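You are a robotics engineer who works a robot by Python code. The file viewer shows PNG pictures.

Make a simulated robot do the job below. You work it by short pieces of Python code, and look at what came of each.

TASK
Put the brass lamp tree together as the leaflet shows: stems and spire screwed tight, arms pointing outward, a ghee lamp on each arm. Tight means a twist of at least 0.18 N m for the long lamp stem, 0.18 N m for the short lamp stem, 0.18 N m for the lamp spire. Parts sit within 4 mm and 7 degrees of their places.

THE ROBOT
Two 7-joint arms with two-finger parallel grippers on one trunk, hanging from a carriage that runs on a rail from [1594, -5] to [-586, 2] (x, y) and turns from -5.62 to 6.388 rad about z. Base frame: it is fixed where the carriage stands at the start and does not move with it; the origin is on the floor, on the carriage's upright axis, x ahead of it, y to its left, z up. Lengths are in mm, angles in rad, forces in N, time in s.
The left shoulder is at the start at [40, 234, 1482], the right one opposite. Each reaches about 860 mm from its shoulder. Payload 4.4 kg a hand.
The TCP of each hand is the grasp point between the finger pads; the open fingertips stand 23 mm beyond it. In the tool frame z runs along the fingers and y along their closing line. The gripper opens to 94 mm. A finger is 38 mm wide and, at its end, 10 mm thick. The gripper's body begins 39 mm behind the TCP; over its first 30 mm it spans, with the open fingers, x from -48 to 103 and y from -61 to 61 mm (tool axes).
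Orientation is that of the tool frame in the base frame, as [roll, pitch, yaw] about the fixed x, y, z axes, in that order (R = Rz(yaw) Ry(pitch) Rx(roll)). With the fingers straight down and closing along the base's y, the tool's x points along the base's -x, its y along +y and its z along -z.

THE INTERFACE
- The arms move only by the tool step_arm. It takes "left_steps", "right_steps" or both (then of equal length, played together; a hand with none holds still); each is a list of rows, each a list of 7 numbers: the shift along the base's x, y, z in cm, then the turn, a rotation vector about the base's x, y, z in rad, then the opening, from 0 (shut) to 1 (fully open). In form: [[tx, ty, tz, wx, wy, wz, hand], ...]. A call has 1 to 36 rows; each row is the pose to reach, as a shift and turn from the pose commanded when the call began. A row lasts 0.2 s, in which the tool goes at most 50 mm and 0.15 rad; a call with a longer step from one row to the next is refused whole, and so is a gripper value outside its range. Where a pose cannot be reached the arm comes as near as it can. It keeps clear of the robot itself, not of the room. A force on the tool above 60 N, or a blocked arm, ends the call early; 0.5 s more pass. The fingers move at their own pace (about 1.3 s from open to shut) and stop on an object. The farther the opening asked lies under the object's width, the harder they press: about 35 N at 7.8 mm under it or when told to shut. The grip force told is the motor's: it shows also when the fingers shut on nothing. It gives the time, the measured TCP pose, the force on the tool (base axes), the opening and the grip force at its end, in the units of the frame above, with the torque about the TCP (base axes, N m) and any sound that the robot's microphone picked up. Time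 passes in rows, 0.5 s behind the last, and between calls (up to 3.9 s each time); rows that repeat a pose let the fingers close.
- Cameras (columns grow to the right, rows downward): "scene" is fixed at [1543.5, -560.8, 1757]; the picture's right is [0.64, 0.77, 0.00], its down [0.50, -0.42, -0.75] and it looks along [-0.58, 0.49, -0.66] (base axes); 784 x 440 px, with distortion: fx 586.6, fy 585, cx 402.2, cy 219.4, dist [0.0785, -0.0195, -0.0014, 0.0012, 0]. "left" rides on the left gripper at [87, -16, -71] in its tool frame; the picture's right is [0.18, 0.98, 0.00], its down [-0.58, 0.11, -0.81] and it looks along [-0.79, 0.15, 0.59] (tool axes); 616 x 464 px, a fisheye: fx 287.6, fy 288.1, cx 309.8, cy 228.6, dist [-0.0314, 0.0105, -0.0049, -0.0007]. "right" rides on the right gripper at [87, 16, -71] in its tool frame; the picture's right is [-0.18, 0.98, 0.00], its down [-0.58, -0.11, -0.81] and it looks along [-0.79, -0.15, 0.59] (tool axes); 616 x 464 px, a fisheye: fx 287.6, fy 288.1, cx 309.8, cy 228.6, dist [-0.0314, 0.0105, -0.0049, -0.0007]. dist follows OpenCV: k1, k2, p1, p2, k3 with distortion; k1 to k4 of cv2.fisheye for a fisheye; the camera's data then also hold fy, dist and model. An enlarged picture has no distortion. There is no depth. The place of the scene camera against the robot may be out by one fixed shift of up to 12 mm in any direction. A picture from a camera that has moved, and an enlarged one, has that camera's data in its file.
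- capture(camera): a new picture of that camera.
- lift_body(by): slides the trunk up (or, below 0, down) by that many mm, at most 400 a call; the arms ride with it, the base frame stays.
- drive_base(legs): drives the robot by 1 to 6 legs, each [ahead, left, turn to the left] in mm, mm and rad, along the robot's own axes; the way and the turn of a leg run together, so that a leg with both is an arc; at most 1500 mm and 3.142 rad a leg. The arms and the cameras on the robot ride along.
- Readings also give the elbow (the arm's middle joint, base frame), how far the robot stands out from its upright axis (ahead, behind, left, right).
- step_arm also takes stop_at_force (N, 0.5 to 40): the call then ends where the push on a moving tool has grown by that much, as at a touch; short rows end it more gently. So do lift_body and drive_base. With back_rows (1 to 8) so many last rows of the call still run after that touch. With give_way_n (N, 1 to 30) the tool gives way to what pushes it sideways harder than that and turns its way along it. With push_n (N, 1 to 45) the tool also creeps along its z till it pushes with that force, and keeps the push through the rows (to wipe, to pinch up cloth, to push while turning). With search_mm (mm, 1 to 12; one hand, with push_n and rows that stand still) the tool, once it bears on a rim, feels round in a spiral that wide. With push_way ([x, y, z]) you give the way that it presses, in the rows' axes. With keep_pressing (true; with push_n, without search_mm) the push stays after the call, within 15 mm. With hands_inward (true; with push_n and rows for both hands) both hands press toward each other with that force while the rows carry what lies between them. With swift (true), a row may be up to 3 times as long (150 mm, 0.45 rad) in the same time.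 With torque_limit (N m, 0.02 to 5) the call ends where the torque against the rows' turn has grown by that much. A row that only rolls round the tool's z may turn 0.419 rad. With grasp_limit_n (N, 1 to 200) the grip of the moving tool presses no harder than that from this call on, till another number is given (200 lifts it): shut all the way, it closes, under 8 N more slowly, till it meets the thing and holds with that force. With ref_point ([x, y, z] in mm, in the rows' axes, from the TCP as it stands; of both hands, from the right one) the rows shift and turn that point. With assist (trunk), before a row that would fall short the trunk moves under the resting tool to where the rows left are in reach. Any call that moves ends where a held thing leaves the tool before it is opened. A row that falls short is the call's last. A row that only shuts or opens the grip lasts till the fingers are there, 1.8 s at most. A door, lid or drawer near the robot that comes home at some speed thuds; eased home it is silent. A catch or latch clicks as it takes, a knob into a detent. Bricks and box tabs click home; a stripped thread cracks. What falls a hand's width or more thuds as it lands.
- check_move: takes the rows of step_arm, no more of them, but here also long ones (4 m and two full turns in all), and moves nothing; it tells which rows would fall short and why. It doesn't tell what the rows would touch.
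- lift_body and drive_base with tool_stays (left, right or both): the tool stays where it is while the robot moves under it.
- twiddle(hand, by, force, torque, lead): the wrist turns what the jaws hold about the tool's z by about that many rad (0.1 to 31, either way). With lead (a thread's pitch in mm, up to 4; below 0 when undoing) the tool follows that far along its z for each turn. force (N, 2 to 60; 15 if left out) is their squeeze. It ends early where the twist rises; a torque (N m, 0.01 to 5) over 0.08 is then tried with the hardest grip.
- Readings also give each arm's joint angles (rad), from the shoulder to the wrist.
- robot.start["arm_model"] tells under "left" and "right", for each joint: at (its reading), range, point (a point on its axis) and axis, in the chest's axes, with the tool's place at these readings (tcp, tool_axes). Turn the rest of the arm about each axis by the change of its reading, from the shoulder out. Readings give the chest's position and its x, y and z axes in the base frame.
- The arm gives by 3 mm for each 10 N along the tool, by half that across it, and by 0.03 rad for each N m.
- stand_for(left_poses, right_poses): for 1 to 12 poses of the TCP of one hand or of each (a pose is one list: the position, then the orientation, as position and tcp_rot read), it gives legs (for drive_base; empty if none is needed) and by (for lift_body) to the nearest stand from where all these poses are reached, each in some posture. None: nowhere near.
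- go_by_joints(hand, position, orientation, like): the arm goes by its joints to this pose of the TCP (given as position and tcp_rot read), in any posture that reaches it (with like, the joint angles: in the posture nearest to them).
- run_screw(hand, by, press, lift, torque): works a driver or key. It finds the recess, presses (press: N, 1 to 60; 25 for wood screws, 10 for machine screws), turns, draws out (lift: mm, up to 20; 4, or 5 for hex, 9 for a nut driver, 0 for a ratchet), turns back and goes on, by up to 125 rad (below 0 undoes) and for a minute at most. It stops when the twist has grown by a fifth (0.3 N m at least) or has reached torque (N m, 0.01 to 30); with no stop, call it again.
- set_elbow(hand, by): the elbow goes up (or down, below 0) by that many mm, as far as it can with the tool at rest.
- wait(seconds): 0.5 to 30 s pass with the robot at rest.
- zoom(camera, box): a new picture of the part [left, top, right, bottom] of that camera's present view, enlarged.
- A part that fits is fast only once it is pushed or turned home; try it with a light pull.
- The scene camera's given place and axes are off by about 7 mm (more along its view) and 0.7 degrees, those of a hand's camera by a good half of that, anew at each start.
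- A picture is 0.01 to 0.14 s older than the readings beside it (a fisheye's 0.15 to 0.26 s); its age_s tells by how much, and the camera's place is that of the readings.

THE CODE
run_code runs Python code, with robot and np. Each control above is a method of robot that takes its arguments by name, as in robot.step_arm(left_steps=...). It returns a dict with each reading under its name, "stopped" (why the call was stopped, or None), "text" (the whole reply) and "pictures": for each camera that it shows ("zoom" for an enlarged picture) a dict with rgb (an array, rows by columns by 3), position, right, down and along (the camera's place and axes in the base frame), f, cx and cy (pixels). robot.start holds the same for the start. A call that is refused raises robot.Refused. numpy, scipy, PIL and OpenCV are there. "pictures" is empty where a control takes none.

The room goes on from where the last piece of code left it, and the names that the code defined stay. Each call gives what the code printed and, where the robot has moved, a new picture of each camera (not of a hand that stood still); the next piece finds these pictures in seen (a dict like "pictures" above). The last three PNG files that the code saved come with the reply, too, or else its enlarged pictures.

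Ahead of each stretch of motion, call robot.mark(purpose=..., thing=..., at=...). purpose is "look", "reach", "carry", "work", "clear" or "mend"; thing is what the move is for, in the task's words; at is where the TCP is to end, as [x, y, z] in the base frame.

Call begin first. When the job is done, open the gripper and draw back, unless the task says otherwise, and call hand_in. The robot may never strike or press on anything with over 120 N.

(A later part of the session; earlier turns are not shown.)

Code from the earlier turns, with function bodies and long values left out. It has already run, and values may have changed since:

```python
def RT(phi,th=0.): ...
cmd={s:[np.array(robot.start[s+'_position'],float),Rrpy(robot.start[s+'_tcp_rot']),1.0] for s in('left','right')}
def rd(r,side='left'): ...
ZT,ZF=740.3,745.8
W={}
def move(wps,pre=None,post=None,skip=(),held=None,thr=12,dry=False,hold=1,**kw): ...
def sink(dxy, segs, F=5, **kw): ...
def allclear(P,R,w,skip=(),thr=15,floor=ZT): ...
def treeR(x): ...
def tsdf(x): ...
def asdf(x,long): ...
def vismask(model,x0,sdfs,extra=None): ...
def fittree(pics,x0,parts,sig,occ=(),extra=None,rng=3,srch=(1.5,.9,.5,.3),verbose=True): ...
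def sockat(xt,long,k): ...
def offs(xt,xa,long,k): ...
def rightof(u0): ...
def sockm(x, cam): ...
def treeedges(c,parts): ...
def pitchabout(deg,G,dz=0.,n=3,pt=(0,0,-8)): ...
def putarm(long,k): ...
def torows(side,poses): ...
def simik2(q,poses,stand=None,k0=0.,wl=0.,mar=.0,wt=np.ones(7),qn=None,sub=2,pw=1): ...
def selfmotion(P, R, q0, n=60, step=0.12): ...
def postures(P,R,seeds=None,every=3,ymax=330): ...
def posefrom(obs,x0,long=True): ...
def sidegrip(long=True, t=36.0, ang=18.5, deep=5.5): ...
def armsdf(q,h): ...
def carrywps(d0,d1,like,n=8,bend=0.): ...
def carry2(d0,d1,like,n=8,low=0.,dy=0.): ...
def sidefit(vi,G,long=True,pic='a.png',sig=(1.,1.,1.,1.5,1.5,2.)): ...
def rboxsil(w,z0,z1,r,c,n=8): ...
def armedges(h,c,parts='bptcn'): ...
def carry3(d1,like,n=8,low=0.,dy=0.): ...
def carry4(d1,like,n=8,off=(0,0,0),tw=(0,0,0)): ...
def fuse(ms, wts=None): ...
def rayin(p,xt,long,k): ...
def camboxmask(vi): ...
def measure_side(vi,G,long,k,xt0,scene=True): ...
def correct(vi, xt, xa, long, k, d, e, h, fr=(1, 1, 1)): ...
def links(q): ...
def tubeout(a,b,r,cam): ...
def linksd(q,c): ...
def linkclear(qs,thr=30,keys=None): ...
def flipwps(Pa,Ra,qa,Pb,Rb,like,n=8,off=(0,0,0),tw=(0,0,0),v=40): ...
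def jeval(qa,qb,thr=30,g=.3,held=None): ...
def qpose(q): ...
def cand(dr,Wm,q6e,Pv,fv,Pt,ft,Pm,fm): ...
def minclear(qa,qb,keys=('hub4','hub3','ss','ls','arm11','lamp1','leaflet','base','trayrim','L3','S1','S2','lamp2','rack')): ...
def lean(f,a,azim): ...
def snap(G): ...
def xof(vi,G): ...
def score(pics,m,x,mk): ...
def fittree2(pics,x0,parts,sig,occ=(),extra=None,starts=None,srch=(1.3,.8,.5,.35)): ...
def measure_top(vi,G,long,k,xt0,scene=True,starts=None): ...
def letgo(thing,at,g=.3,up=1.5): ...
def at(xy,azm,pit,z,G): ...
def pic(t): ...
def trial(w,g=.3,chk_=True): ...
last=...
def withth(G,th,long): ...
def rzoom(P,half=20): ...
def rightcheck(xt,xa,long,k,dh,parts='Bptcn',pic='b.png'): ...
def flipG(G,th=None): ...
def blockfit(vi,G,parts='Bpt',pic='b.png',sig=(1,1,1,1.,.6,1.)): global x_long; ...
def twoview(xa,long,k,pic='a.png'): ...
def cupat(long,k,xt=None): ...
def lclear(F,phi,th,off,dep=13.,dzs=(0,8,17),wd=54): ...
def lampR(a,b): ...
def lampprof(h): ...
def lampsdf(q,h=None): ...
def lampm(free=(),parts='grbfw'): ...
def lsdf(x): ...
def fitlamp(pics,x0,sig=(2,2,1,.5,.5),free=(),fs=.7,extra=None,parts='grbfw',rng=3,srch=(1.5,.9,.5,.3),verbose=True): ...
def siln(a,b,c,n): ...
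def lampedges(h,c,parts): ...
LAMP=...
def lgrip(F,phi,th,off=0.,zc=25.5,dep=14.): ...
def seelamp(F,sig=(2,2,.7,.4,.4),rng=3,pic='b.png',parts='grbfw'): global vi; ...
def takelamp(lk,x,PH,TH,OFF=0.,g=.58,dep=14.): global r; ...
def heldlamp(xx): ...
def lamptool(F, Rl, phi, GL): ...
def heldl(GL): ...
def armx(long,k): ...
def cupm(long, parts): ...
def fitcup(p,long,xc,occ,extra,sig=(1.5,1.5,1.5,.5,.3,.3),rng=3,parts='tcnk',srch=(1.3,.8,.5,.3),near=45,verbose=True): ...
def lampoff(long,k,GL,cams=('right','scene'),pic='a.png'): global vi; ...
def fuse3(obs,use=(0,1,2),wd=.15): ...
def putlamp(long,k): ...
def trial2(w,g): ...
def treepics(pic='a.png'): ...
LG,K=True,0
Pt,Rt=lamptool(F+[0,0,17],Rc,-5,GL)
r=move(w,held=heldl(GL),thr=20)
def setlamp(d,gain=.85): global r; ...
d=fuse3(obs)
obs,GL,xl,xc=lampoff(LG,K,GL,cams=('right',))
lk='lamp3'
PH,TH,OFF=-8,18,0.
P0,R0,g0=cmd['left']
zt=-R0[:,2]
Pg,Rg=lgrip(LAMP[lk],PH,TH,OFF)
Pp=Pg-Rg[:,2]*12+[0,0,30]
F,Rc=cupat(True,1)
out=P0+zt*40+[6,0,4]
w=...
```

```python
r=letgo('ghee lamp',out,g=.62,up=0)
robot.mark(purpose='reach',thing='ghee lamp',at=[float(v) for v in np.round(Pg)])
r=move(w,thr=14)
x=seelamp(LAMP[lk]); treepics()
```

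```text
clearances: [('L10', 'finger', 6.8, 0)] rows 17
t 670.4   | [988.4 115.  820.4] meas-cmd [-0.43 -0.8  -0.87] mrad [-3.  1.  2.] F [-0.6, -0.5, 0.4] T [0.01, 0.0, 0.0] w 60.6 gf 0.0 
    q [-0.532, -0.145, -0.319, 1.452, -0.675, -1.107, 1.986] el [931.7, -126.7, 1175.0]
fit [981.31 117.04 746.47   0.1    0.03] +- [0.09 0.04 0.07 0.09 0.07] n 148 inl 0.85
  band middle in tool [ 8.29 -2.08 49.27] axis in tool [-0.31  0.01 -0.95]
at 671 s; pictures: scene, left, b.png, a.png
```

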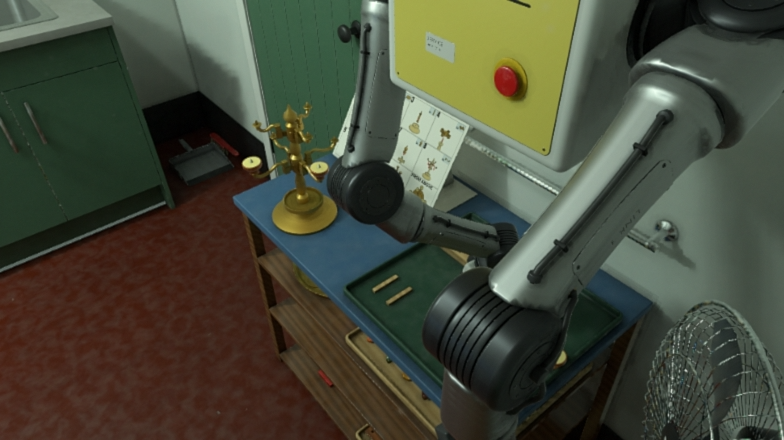

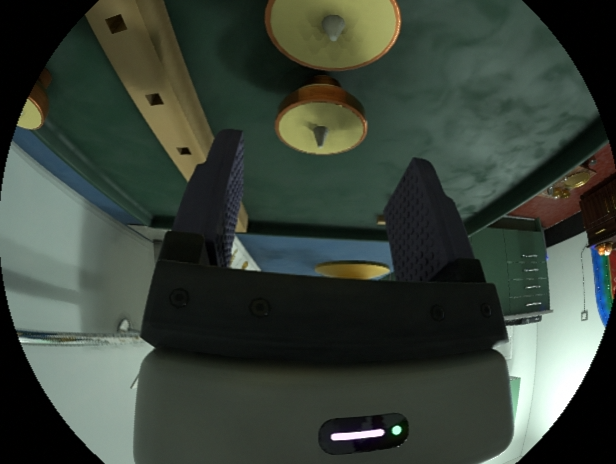

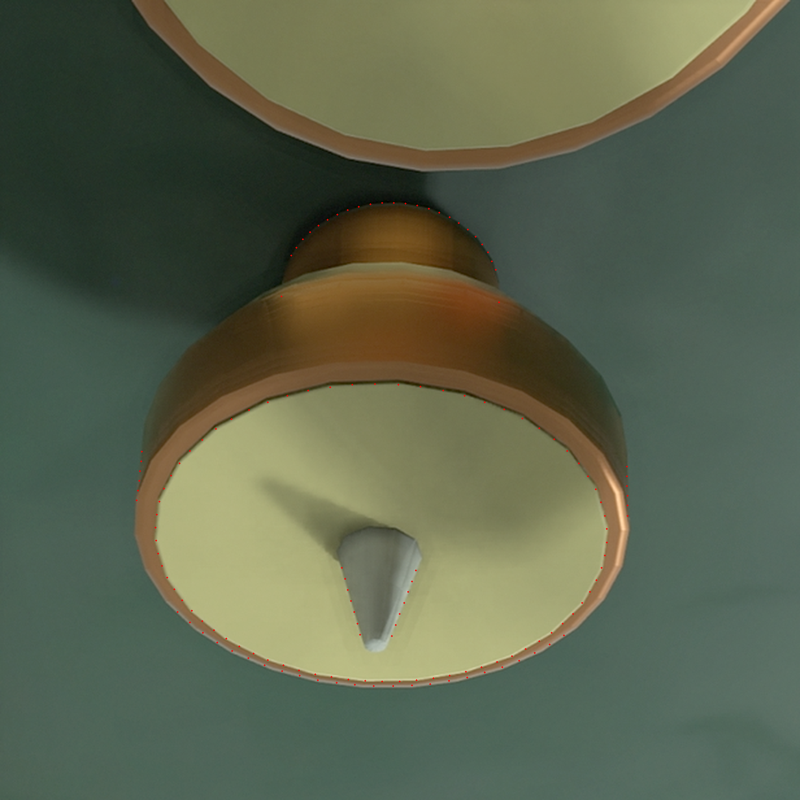

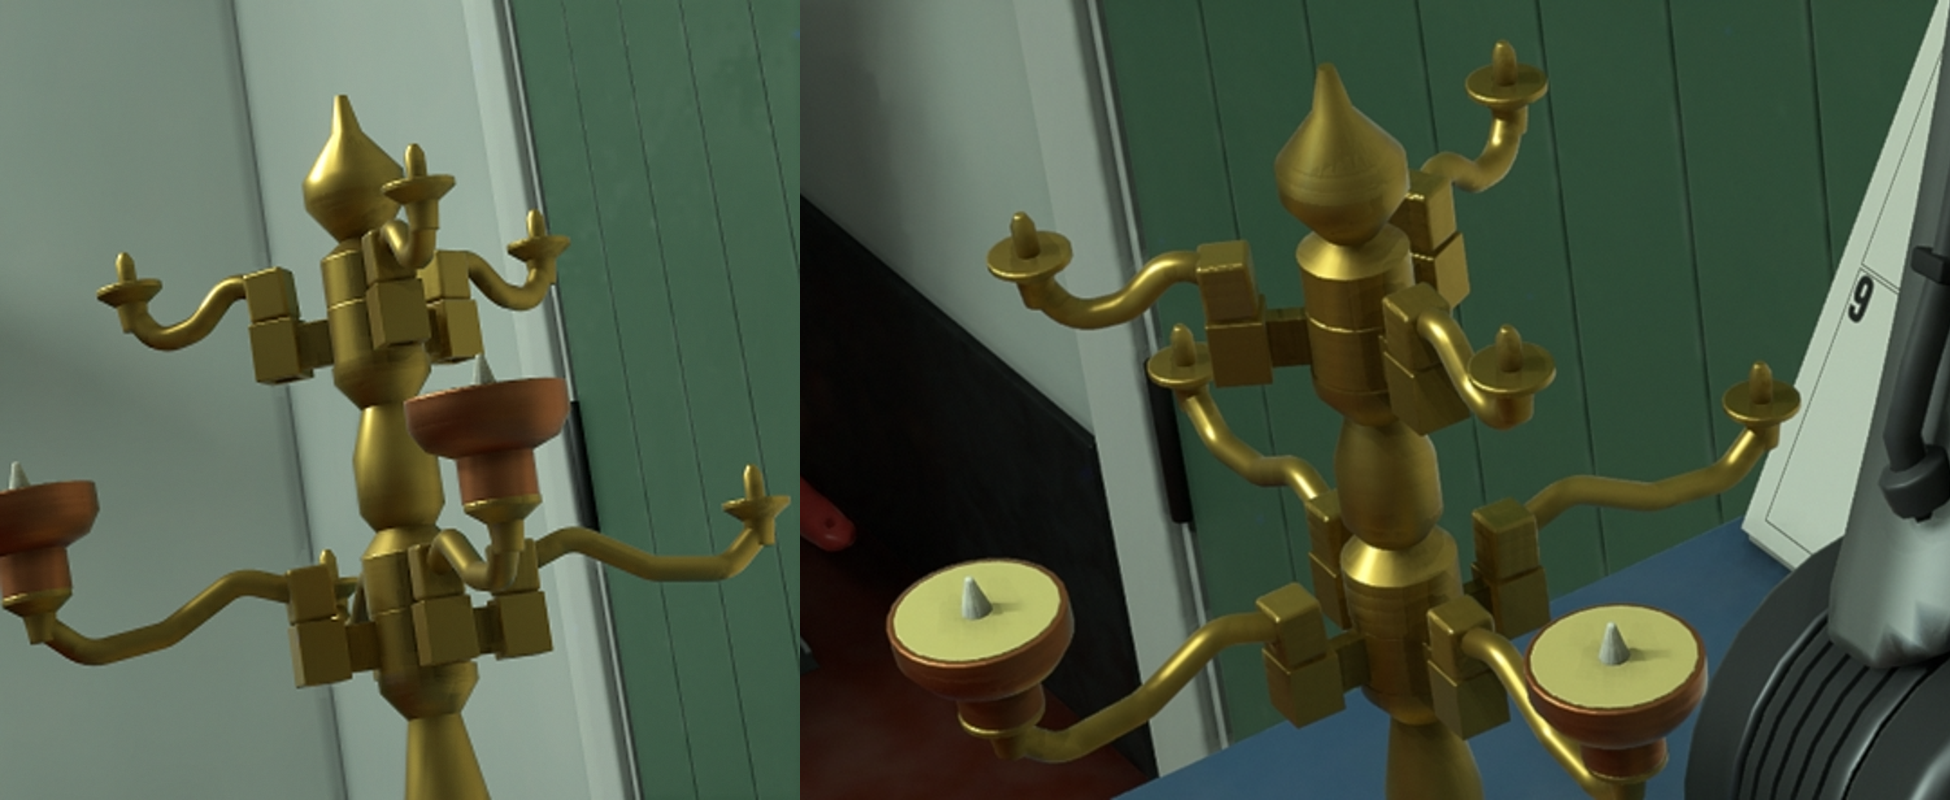

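```python
GL=takelamp(lk,x,PH,TH,OFF); print(GL[0].round(2))
LG,K=True,1; F,Rc=cupat(LG,K); Pt,Rt=lamptool(F+[0,0,17],Rc,0,GL); print(Pt,allclear(Pt,Rt,44,thr=25),allclear(Pt-[0,0,17],Rt,58,thr=25))
P0,R0,_=cmd['left']
w=[dict(P=P0+[-2,0,26],R=R0,v=9,b=14),dict(P=np.array([860,135,870.]),R=R0,v=36,b=45),dict(P=np.array([620,140,1000.]),R=Rt,b=45),dict(P=Pt+[26,8,16],R=Rt,v=30,b=14),dict(P=Pt,R=Rt,v=10)]
ps=move(w,held=heldl(GL),dry=True,thr=30); qs=simik2(last['left_joint angles'],ps); print(qs[::3].round(2)); linkclear(qs,40)
```

```text
clearances: [('lamp3', 'finger', 5.3, 3), ('floor', 'finger', 7.0, 4)] rows 5
t 673.4   | [983.3 117.9 779.3] meas-cmd [-0.76  1.24 -1.23] mrad [ 2. -5.  3.] F [0.0, -0.6, -0.5] T [0.03, -0.01, -0.03] w 54.5 gf 0.1 
    q [-0.45, -0.145, -0.291, 1.26, -0.688, -0.997, 2.054] el [929.9, -98.6, 1162.1]
t 674.4   | [983.4 117.9 779.4] meas-cmd [-0.66  1.24 -1.13] mrad [ 2. -6.  2.] F [0.3, -0.1, 0.2] T [-0.01, -0.03, -0.01] w 42.6 gf 20.3 
    q [-0.45, -0.145, -0.291, 1.26, -0.688, -0.997, 2.054] el [929.9, -98.6, 1162.1]
    {'left_mean force': [0.01, -0.05, -0.01], 'right_mean force': [-0.07, -0.17, 0.01]}
fit [981.75 117.74 746.24  -0.03   0.59] +- [0.14 0.04 0.06 0.08 0.07] n 131 inl 0.83
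  band middle in tool [ 0.78 -0.15  8.5 ] axis in tool [-0.29 -0.01 -0.96]
[ 8.29 -0.03 32.86]
[466.59 123.5  979.04] ('tip 210.6 cam 263.2 wall 280', [('arm01', 'body', 16.9), ('arm01', 'finger', 22.7), ('arm01', 'box', 23.6), ('arm11', 'finger', 24.6)]) ('tip 193.5 cam 246.2 wall 280', [('arm01', 'body', 19.0), ('arm11', 'finger', 19.1), ('arm01', 'box', 19.1)])
  clearances: [('arm11', 'held', 4.0, 22), ('floor', 'held', 7.0, 0), ('arm11', 'finger', 13.2, 22), ('floor', 'finger', 13.2, 0), ('lamp4', 'held', 16.7, 0), ('arm01', 'body', 16.9, 22), ('lamp4', 'finger', 18.0, 0), ('arm01', 'box', 23.6, 22), ('lamp5', 'cam', 25.1, 0)] rows 23
[[-0.46 -0.15 -0.29  1.29 -0.69 -1.01  2.04]
 [-0.52 -0.12 -0.29  1.43 -0.65 -1.08  1.97]
 [-0.59  0.01 -0.21  1.7  -0.46 -1.17  1.79]
 [-0.65  0.17 -0.05  1.91 -0.21 -1.28  1.67]
 [-0.71  0.34  0.17  2.03  0.07 -1.36  1.59]
 [-0.74  0.48  0.37  1.97  0.3  -1.34  1.51]
 [-0.74  0.58  0.46  1.77  0.45 -1.23  1.39]
 [-0.72  0.6   0.47  1.67  0.49 -1.16  1.33]]
  links: [] elbow y max -104.0 q2 min -0.15
at 675 s; pictures: scene, left, b.png
```

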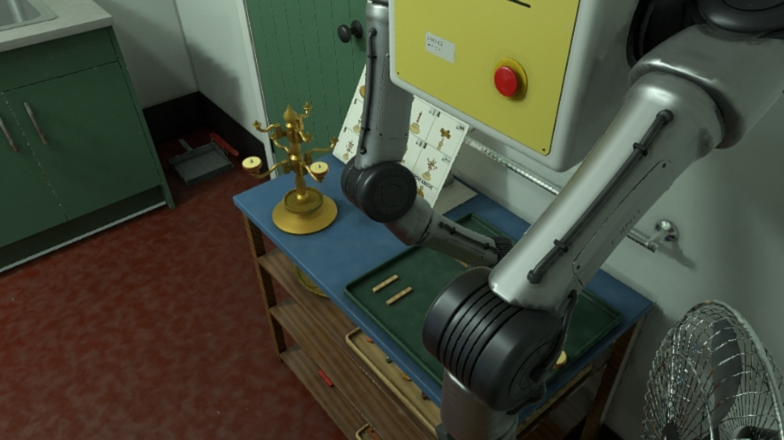

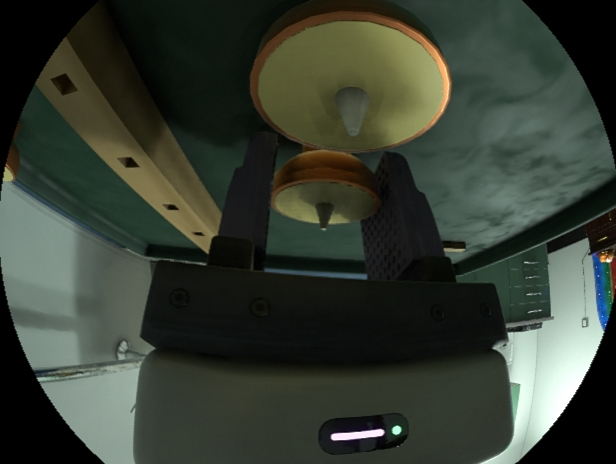

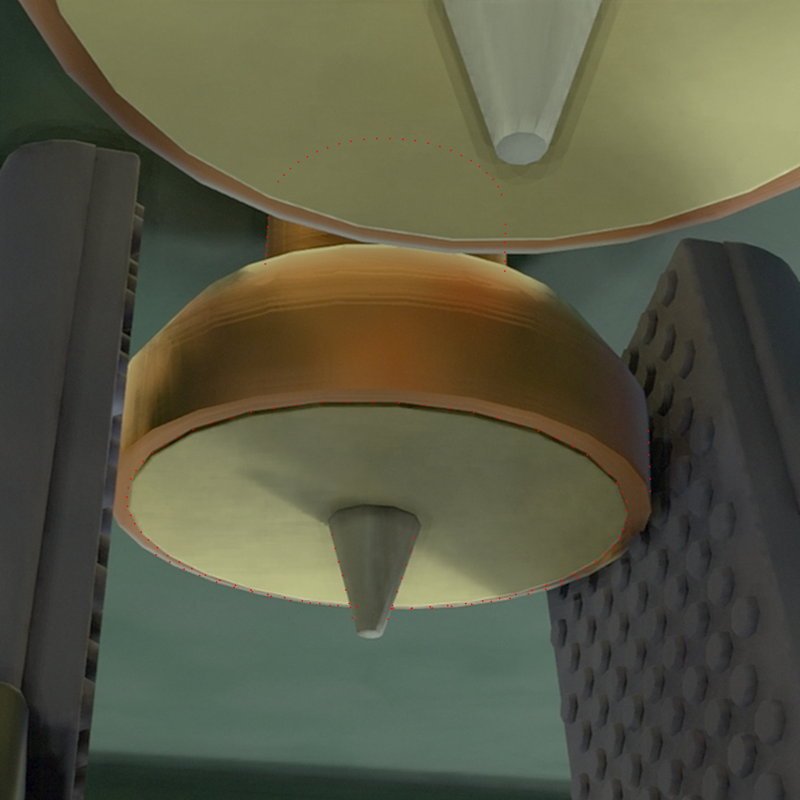

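```python
robot.mark(purpose='carry',thing='ghee lamp',at=[float(v) for v in np.round(Pt-[0,0,17])])
r=move(w,held=heldl(GL),thr=15)
if not r['stopped']: obs,GL,xl,xc=lampoff(LG,K,GL); print(fuse3(obs))
```

```text
clearances: [('arm11', 'held', 4.0, 22), ('floor', 'held', 7.0, 0), ('arm11', 'finger', 13.2, 22), ('floor', 'finger', 13.2, 0)] rows 23
t 680.0   | [467.3 125.2 978.7] meas-cmd [ 0.71  1.7  -0.34] mrad [-1.  2.  1.] F [0.9, -0.4, -0.7] T [-0.03, -0.03, 0.01] w 42.6 gf 19.6 
    q [-0.719, 0.618, 0.457, 1.646, 0.497, -1.14, 1.337] el [641.5, -143.4, 1265.9]
fit [465.24 124.23 944.55  -1.25   0.3 ] +- [0.11 0.05 0.05 0.09 0.07] n 148 inl 0.79
  foot in tool [ 8.21 -0.   32.94] change [-0.08  0.02  0.08]
fit [462.04 121.52 927.48  87.22   1.22  -0.  ] +- [0.38 0.09 0.38 0.24 0.22 0.21] n 103 inl 0.71
  hand: foot - cup [ 3.2   2.7  17.07] ray [0.74 0.18 0.65]
  right - hand: across -1.82 (dir [0.39 0.92]) up -1.64  n 124 96
  scene - hand: across 0.70 (dir [0.54 0.84]) up -1.24  n 107 77
[ 2.69  2.34 15.8 ]
at 680 s; pictures: scene, left, a.png
```

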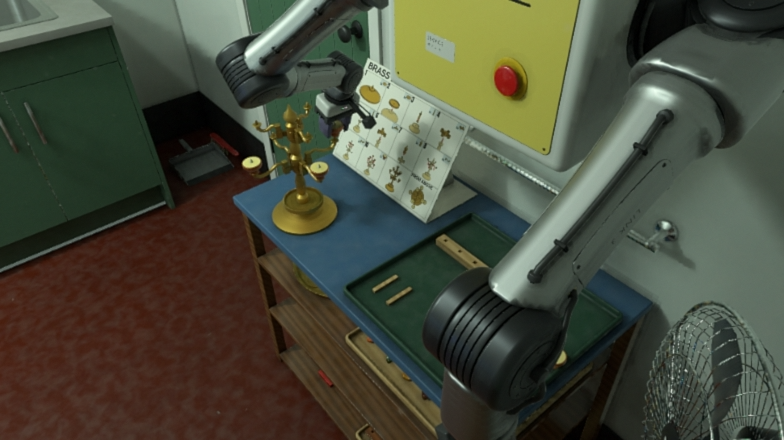

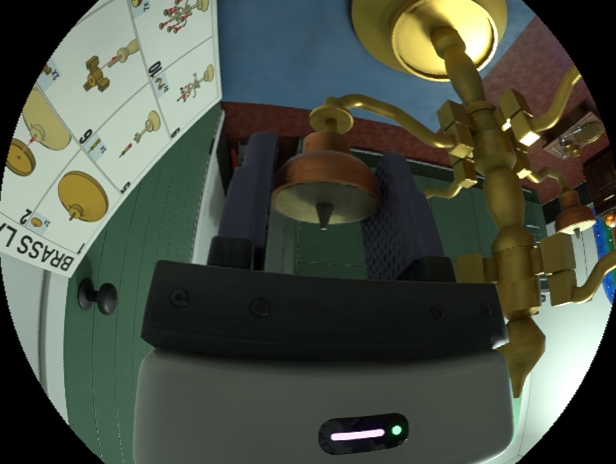

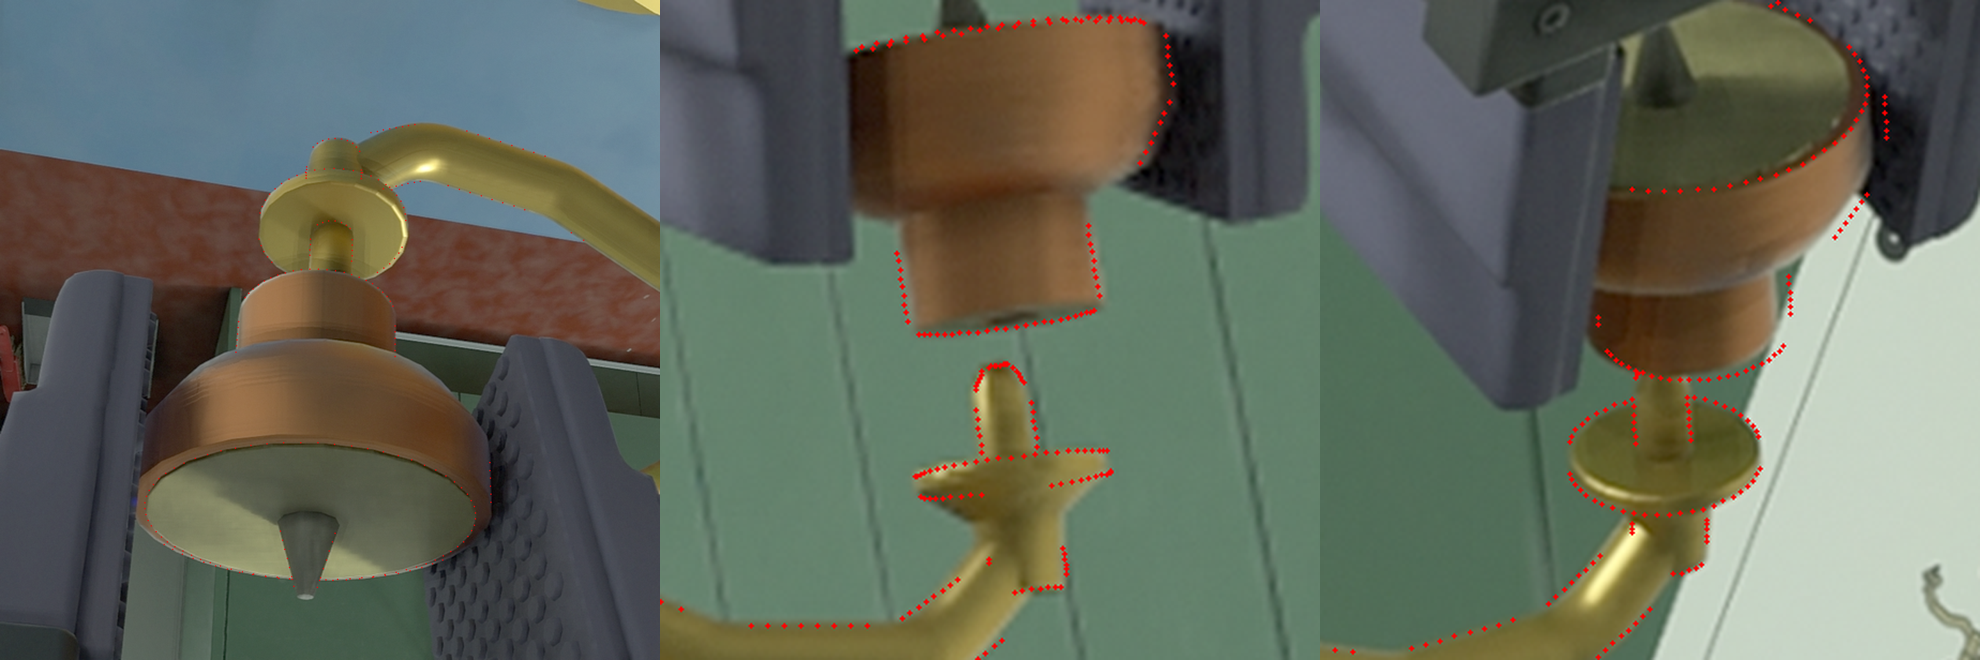

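```python
d=fuse3(obs,(0,1),wd=.04); print(d); setlamp(d)
obs,GL,xl,xc=lampoff(LG,K,GL,cams=('right',)); print(fuse3(obs,(0,1),wd=.04))
```

```text
[ 1.18  1.94 15.48]
  correction [-0.99 -1.46]
t 684.4 STOP: stopped in row 16 (left hand): the force on the tool changed by as much as was asked; the commanded pose now lies on the row's line, as far along as the tool got | [465.4 121.7 961.2] meas-cmd [-0.28 -0.46  0.05] mrad [-2.  4.  1.] F [1.0, 0.0, 1.1] T [-0.05, 0.01, 0.01] w 42.6 gf 19.8 
    q [-0.688, 0.607, 0.435, 1.588, 0.483, -1.103, 1.323] el [643.0, -139.2, 1259.1]
    went -17.2
fit [463.24 121.57 928.44  -1.3    0.42] +- [0.12 0.05 0.06 0.09 0.07] n 149 inl 0.79
  foot in tool [ 8.14 -0.01 32.99] change [-0.06 -0.01  0.05]
fit [462.61 121.11 927.7   86.63   1.42   0.17] +- [0.6  0.15 0.52 0.24 0.21 0.21] n 74 inl 0.74
  hand: foot - cup [0.63 0.46 0.74] ray [0.79 0.18 0.58]
  right - hand: across 0.19 (dir [0.39 0.92]) up -0.14  n 71 84
[0.66 0.54 0.67]
at 687 s; pictures: scene, left, a.png
```

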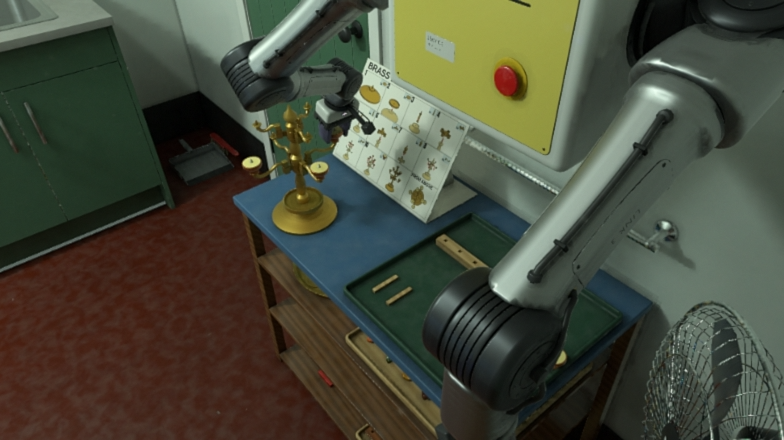

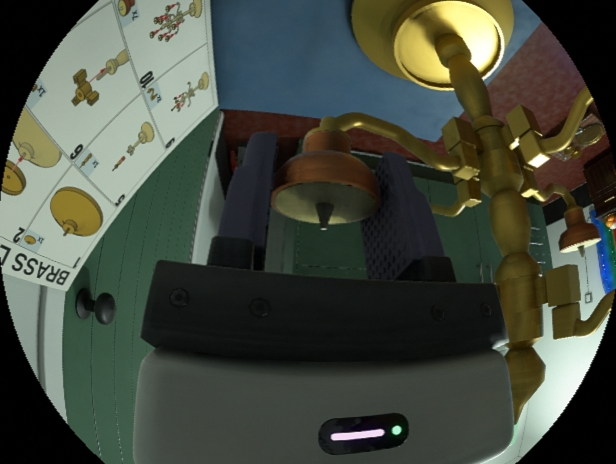

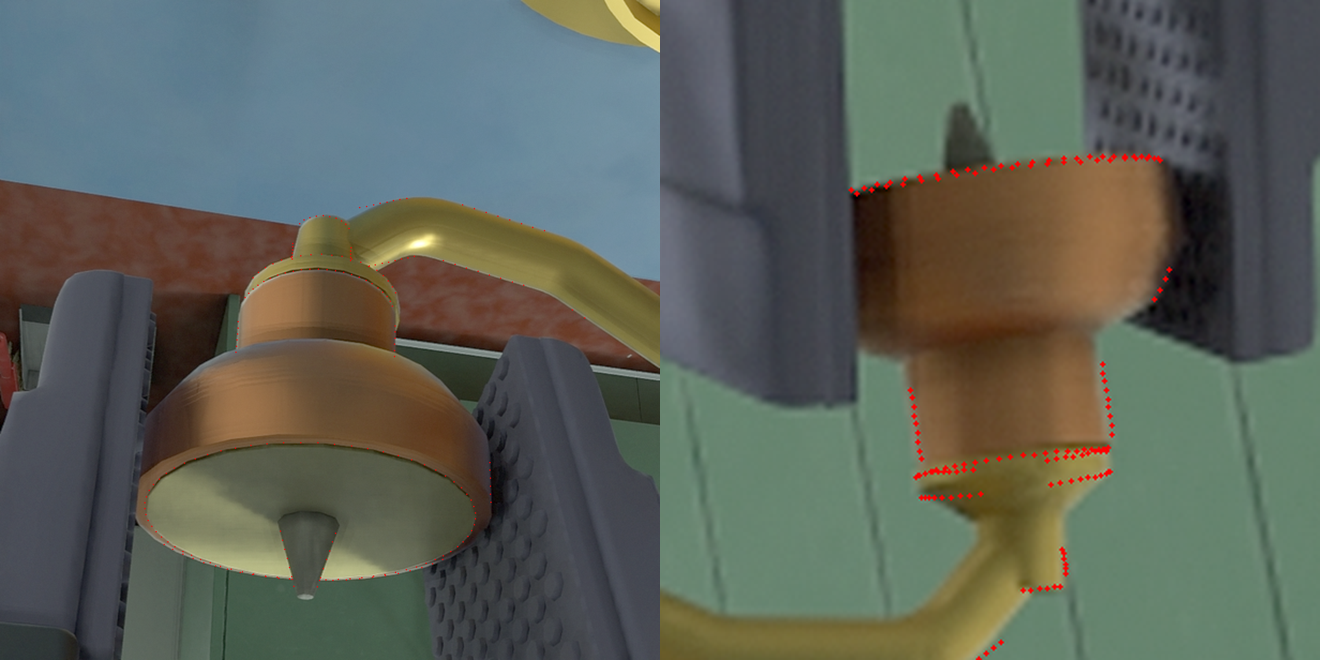

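```python
putlamp(LG,K)
lk='lampB'; PH,TH,OFF=-85,10,0.
P0,R0,g0=cmd['left']; zt=-R0[:,2]
Pg,Rg=lgrip(LAMP[lk],PH,TH,OFF); Pp=Pg-Rg[:,2]*12+[0,0,30]; print(allclear(Pg,Rg,56,floor=ZF,thr=30))
F,Rc=cupat(True,2)
for ph in(-90,-105,-120,-135): print(ph,[allclear(*lgrip(F+[0,0,dz],ph,TH,OFF),58,thr=25)[1] for dz in(60,40,17,0)])
out=P0+zt*38+[8,1,4]
w=[dict(P=out,R=R0,v=16,b=14),dict(P=np.array([620,150,1000.]),R=RT(-15,16),v=38,b=45),dict(P=np.array([830,190,890.]),R=RT(-55,12),b=60),dict(P=Pp+[-30,-12,30],R=Rg,g=.65,b=30),dict(P=Pp,R=Rg,v=22)]
assert trial2(w,.62)
```

```text
('tip 8.4 cam 73.3 wall 234', [('lampB', 'finger', 6.0), ('trayrim', 'finger', 6.6)])
-90 [[], [], [], [('arm12', 'finger', 19.0)]]
-105 [[], [], [], [('arm12', 'finger', 20.5)]]
-120 [[], [], [], [('arm12', 'finger', 20.5)]]
-135 [[], [], [], [('arm12', 'finger', 20.7)]]
  clearances: [('L11', 'finger', 5.7, 0), ('arm01', 'box', 19.2, 0), ('arm01', 'body', 20.0, 0)] rows 21
  links: [] elbow y max 39.0 q2 min 0.1
  end [-0.05  0.1  -0.7   1.28 -0.09 -1.06  0.82]
every row is in reach
at 691 s; pictures: scene
```

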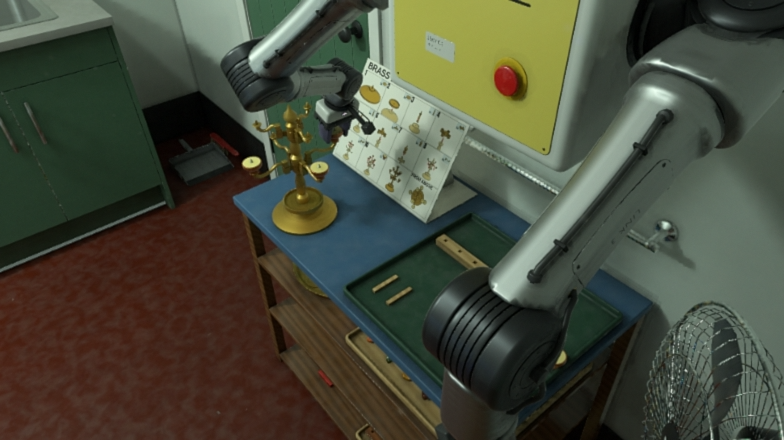

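```python
r=letgo('ghee lamp',out,g=.62,up=0)
robot.mark(purpose='reach',thing='ghee lamp',at=[float(v) for v in np.round(Pg)])
r=move(w,thr=14)
x=seelamp(LAMP[lk]); treepics()
```

```text
clearances: [('L11', 'finger', 5.7, 0)] rows 21
t 696.6   | [1026.1  292.5  821.5] meas-cmd [ 0.38 -1.07 -0.48] mrad [ 1. -6. -4.] F [0.0, -0.2, -0.2] T [-0.02, 0.0, 0.0] w 61.3 gf 0.0 
    q [-0.061, 0.087, -0.674, 1.283, -0.098, -1.052, 0.796] el [853.9, 35.9, 1136.1]
fit [1024.24  297.36  746.25    0.17    0.03] +- [0.05 0.07 0.08 0.07 0.1 ] n 145 inl 0.81
  band middle in tool [ 5.11  1.34 50.35] axis in tool [-0.17 -0.01 -0.98]
at 697 s; pictures: scene, left, b.png, a.png
```

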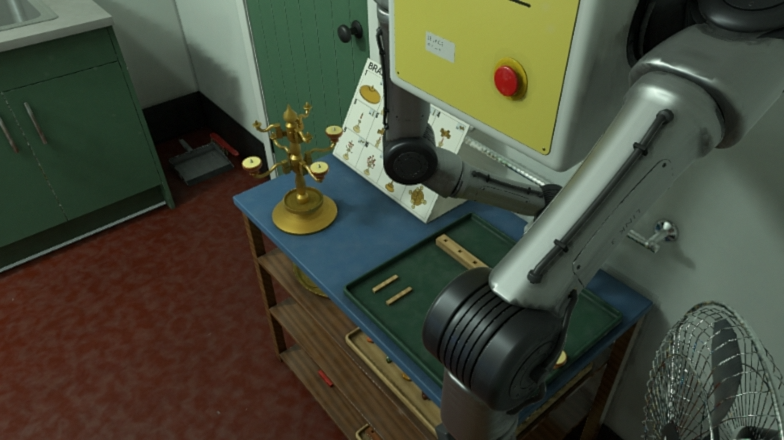

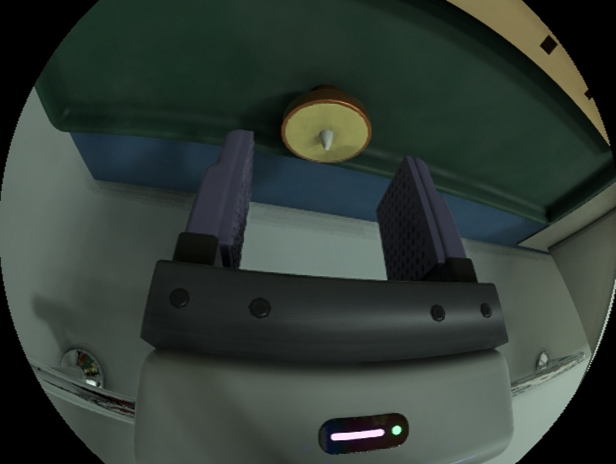

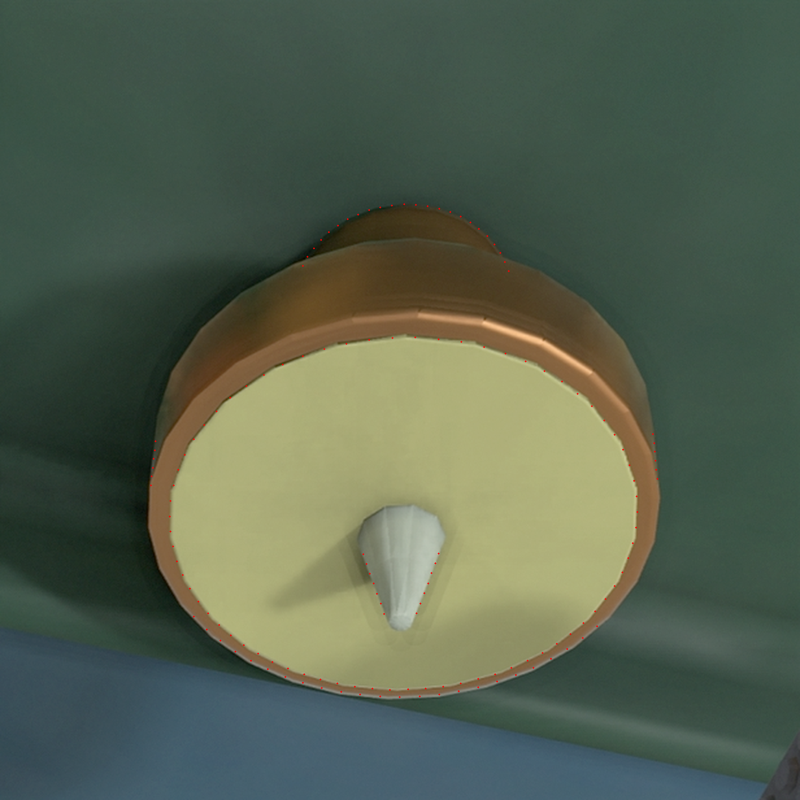

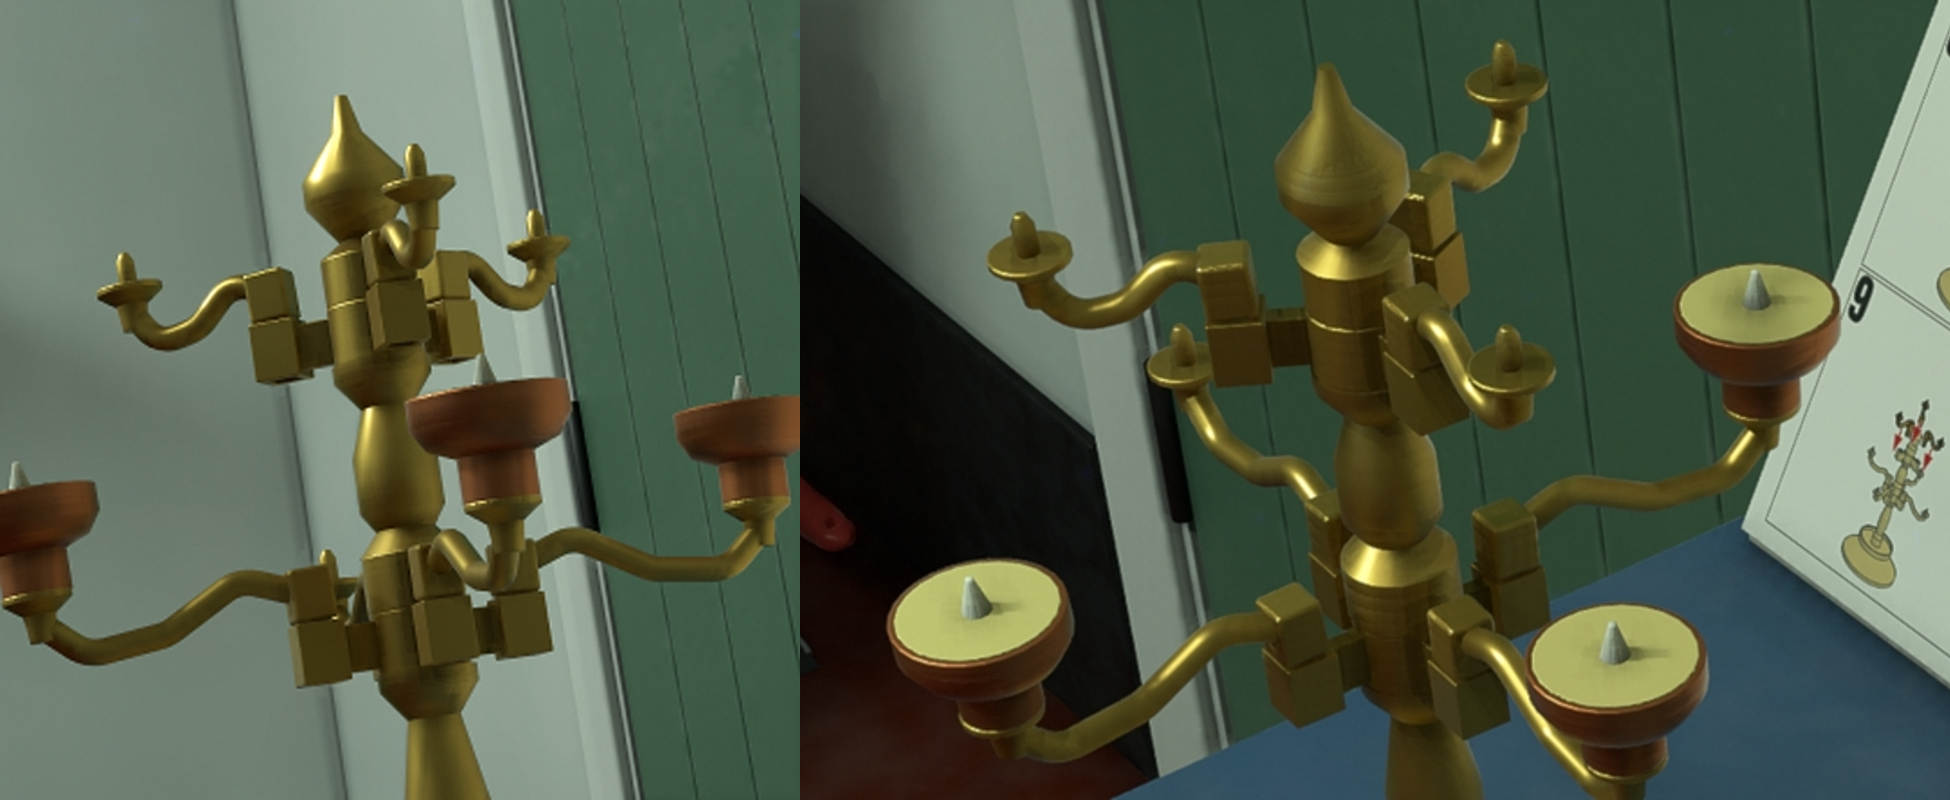

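```python
GL=takelamp(lk,x,PH,TH,OFF); print(GL[0].round(2))
LG,K=True,2; F,Rc=cupat(LG,K); Pt,Rt=lamptool(F+[0,0,17],Rc,-115,GL); print(Pt,allclear(Pt,Rt,44,thr=25),allclear(Pt-[0,0,17],Rt,58,thr=25))
P0,R0,_=cmd['left']
w=[dict(P=P0+[0,-2,30],R=R0,v=10,b=16),dict(P=np.array([830,210,890.]),R=lamptool(F,Rc,-92,GL)[1],b=60),dict(P=np.array([570,140,1095.]),R=lamptool(F,Rc,-105,GL)[1],b=60),dict(P=np.array([370,95,1100.]),R=Rt,v=38,b=45),dict(P=Pt+[-6,8,36],R=Rt,v=30,b=16),dict(P=Pt,R=Rt,v=11)]
ps=move(w,held=heldl(GL),dry=True,thr=40); qs=simik2(last['left_joint angles'],ps); print(qs[::3].round(2)); linkclear(qs,50)
```

```text
clearances: [('lampB', 'finger', 5.3, 3), ('trayrim', 'finger', 6.4, 4), ('floor', 'finger', 8.9, 4)] rows 5
t 699.1   | [1023.8  296.8  780.2] meas-cmd [-0.58  1.   -0.42] mrad [-9.  3.  6.] F [-0.3, -0.1, -0.6] T [-0.03, 0.04, 0.01] w 55.2 gf 0.0 
    q [-0.002, 0.037, -0.665, 1.054, -0.112, -0.913, 0.812] el [870.9, 59.2, 1134.3]
t 700.2   | [1024.2  296.1  780.7] meas-cmd [-0.18  0.3   0.08] mrad [-7.  3.  6.] F [0.0, -0.8, -0.1] T [0.0, -0.03, -0.02] w 42.8 gf 19.6 
    q [-0.003, 0.035, -0.665, 1.056, -0.113, -0.913, 0.813] el [875.3, 57.3, 1133.8]
    {'left_mean force': [-0.21, -0.08, -0.12], 'right_mean force': [-0.12, -0.12, 0.1]}
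fit [1024.94  297.69  745.86    0.41    0.03] +- [0.05 0.08 0.06 0.07 0.08] n 146 inl 0.81
  band middle in tool [ 0.14 -0.05  9.06] axis in tool [-0.16  0.   -0.99]
[ 4.24 -0.16 34.23]
[345.73  15.04 979.64] ('tip 213.0 cam 279.1 wall 513', []) ('tip 195.9 cam 262.1 wall 513', [('arm12', 'finger', 20.5)])
  clearances: [('arm12', 'held', 4.3, 30), ('floor', 'held', 7.0, 0), ('trayrim', 'finger', 10.9, 0), ('trayrim', 'held', 15.0, 0), ('arm12', 'finger', 15.2, 30), ('floor', 'finger', 15.6, 0), ('arm01', 'held', 34.4, 21), ('arm02', 'body', 35.0, 30), ('rail', 'wrist', 35.3, 0)] rows 31
[[-0.02  0.05 -0.67  1.1  -0.11 -0.93  0.81]
 [-0.07  0.11 -0.66  1.28 -0.09 -1.03  0.78]
 [-0.22  0.36 -0.62  1.61  0.06 -1.08  0.68]
 [-0.39  0.66 -0.52  1.85  0.25 -1.03  0.62]
 [-0.61  1.02 -0.37  2.04  0.45 -0.9   0.61]
 [-1.07  0.92  0.33  2.11  0.82 -0.94  0.05]
 [-1.15  0.81  0.7   1.96  1.16 -1.05 -0.51]
 [-1.14  0.87  0.8   1.61  1.42 -1.08 -0.97]
 [-1.01  0.89  0.7   1.26  1.53 -1.05 -1.32]
 [-0.87  0.86  0.6   1.04  1.56 -1.02 -1.52]
 [-0.79  0.84  0.54  0.95  1.55 -1.   -1.58]]
  links: [('rail', 'wrist', 43.3, 0)] elbow y max 52.0 q2 min 0.05
at 701 s; pictures: scene, left, b.png
```

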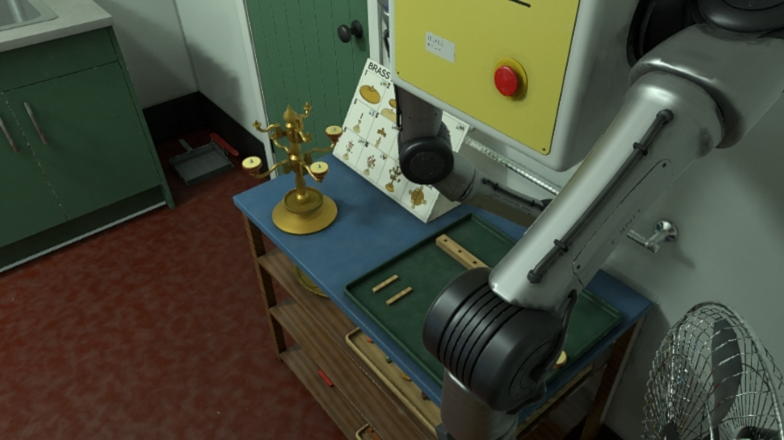

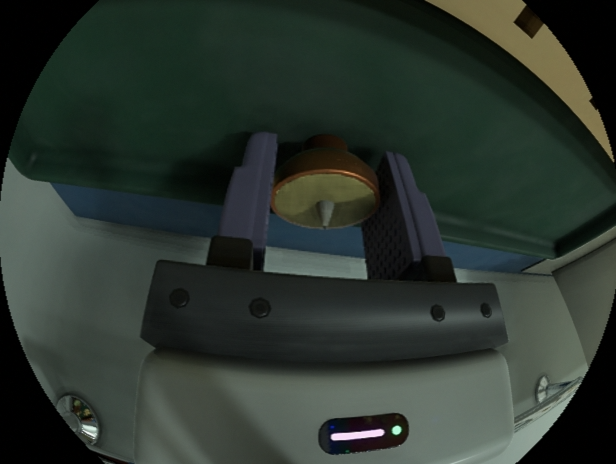

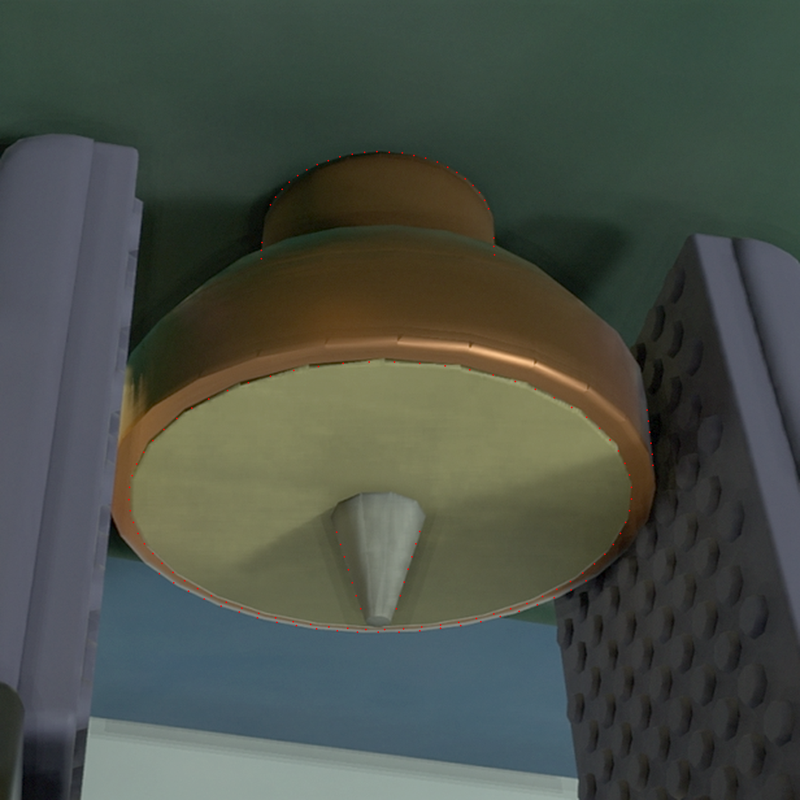

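```python
S=selfmotion(Pt-[0,0,17],Rt,qs[-1],25); S=S[(S[:,-1]>0)&(S[:,9]<1330)]
mins=[min(d_.min() for d_ in linksd(q[:7],W['spire']).values()) for q in S]; print(np.round(S[::3,8]),np.round(mins[::3]))
assert min(mins)>10
robot.mark(purpose='carry',thing='ghee lamp',at=[float(v) for v in np.round(Pt-[0,0,17])])
r=move(w,held=heldl(GL),thr=15)
if not r['stopped']: obs,GL,xl,xc=lampoff(LG,K,GL); print(fuse3(obs))
```

```text
[-104. -106.  -97.  -79.  -53.  -23.   10.   43.   73.] [72. 72. 72. 66. 54. 43. 37. 38. 44.]
  clearances: [('arm12', 'held', 4.3, 30), ('floor', 'held', 7.0, 0), ('trayrim', 'finger', 10.9, 0)] rows 31
t 707.5   | [345.5  17.5 978.9] meas-cmd [-0.23  2.46 -0.74] mrad [-6.  4.  5.] F [0.2, -0.4, 0.0] T [0.0, 0.0, -0.02] w 42.8 gf 20.4 
    q [0.319, 1.382, -2.133, 0.951, 0.691, 0.625, 0.618] el [504.9, 44.4, 1413.6]
fit [346.81  18.58 944.97  -0.22  -1.02] +- [0.05 0.11 0.07 0.08 0.1 ] n 145 inl 0.7
  foot in tool [ 3.66 -0.05 34.83] change [-0.57  0.1   0.61]
fit [347.63  16.44 928.74 177.32   1.3   -0.02] +- [0.07 0.27 0.34 0.24 0.24 0.21] n 98 inl 0.7
  hand: foot - cup [-0.82  2.14 16.23] ray [-0.16 -0.65  0.74]
  right - hand: across 0.72 (dir [0.26 0.97]) up -0.84  n 55 42
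  scene - hand: across 0.59 (dir [0.44 0.9 ]) up -1.29  n 100 18
[-0.47  2.7  15.26]
at 708 s; pictures: scene, left, a.png
```

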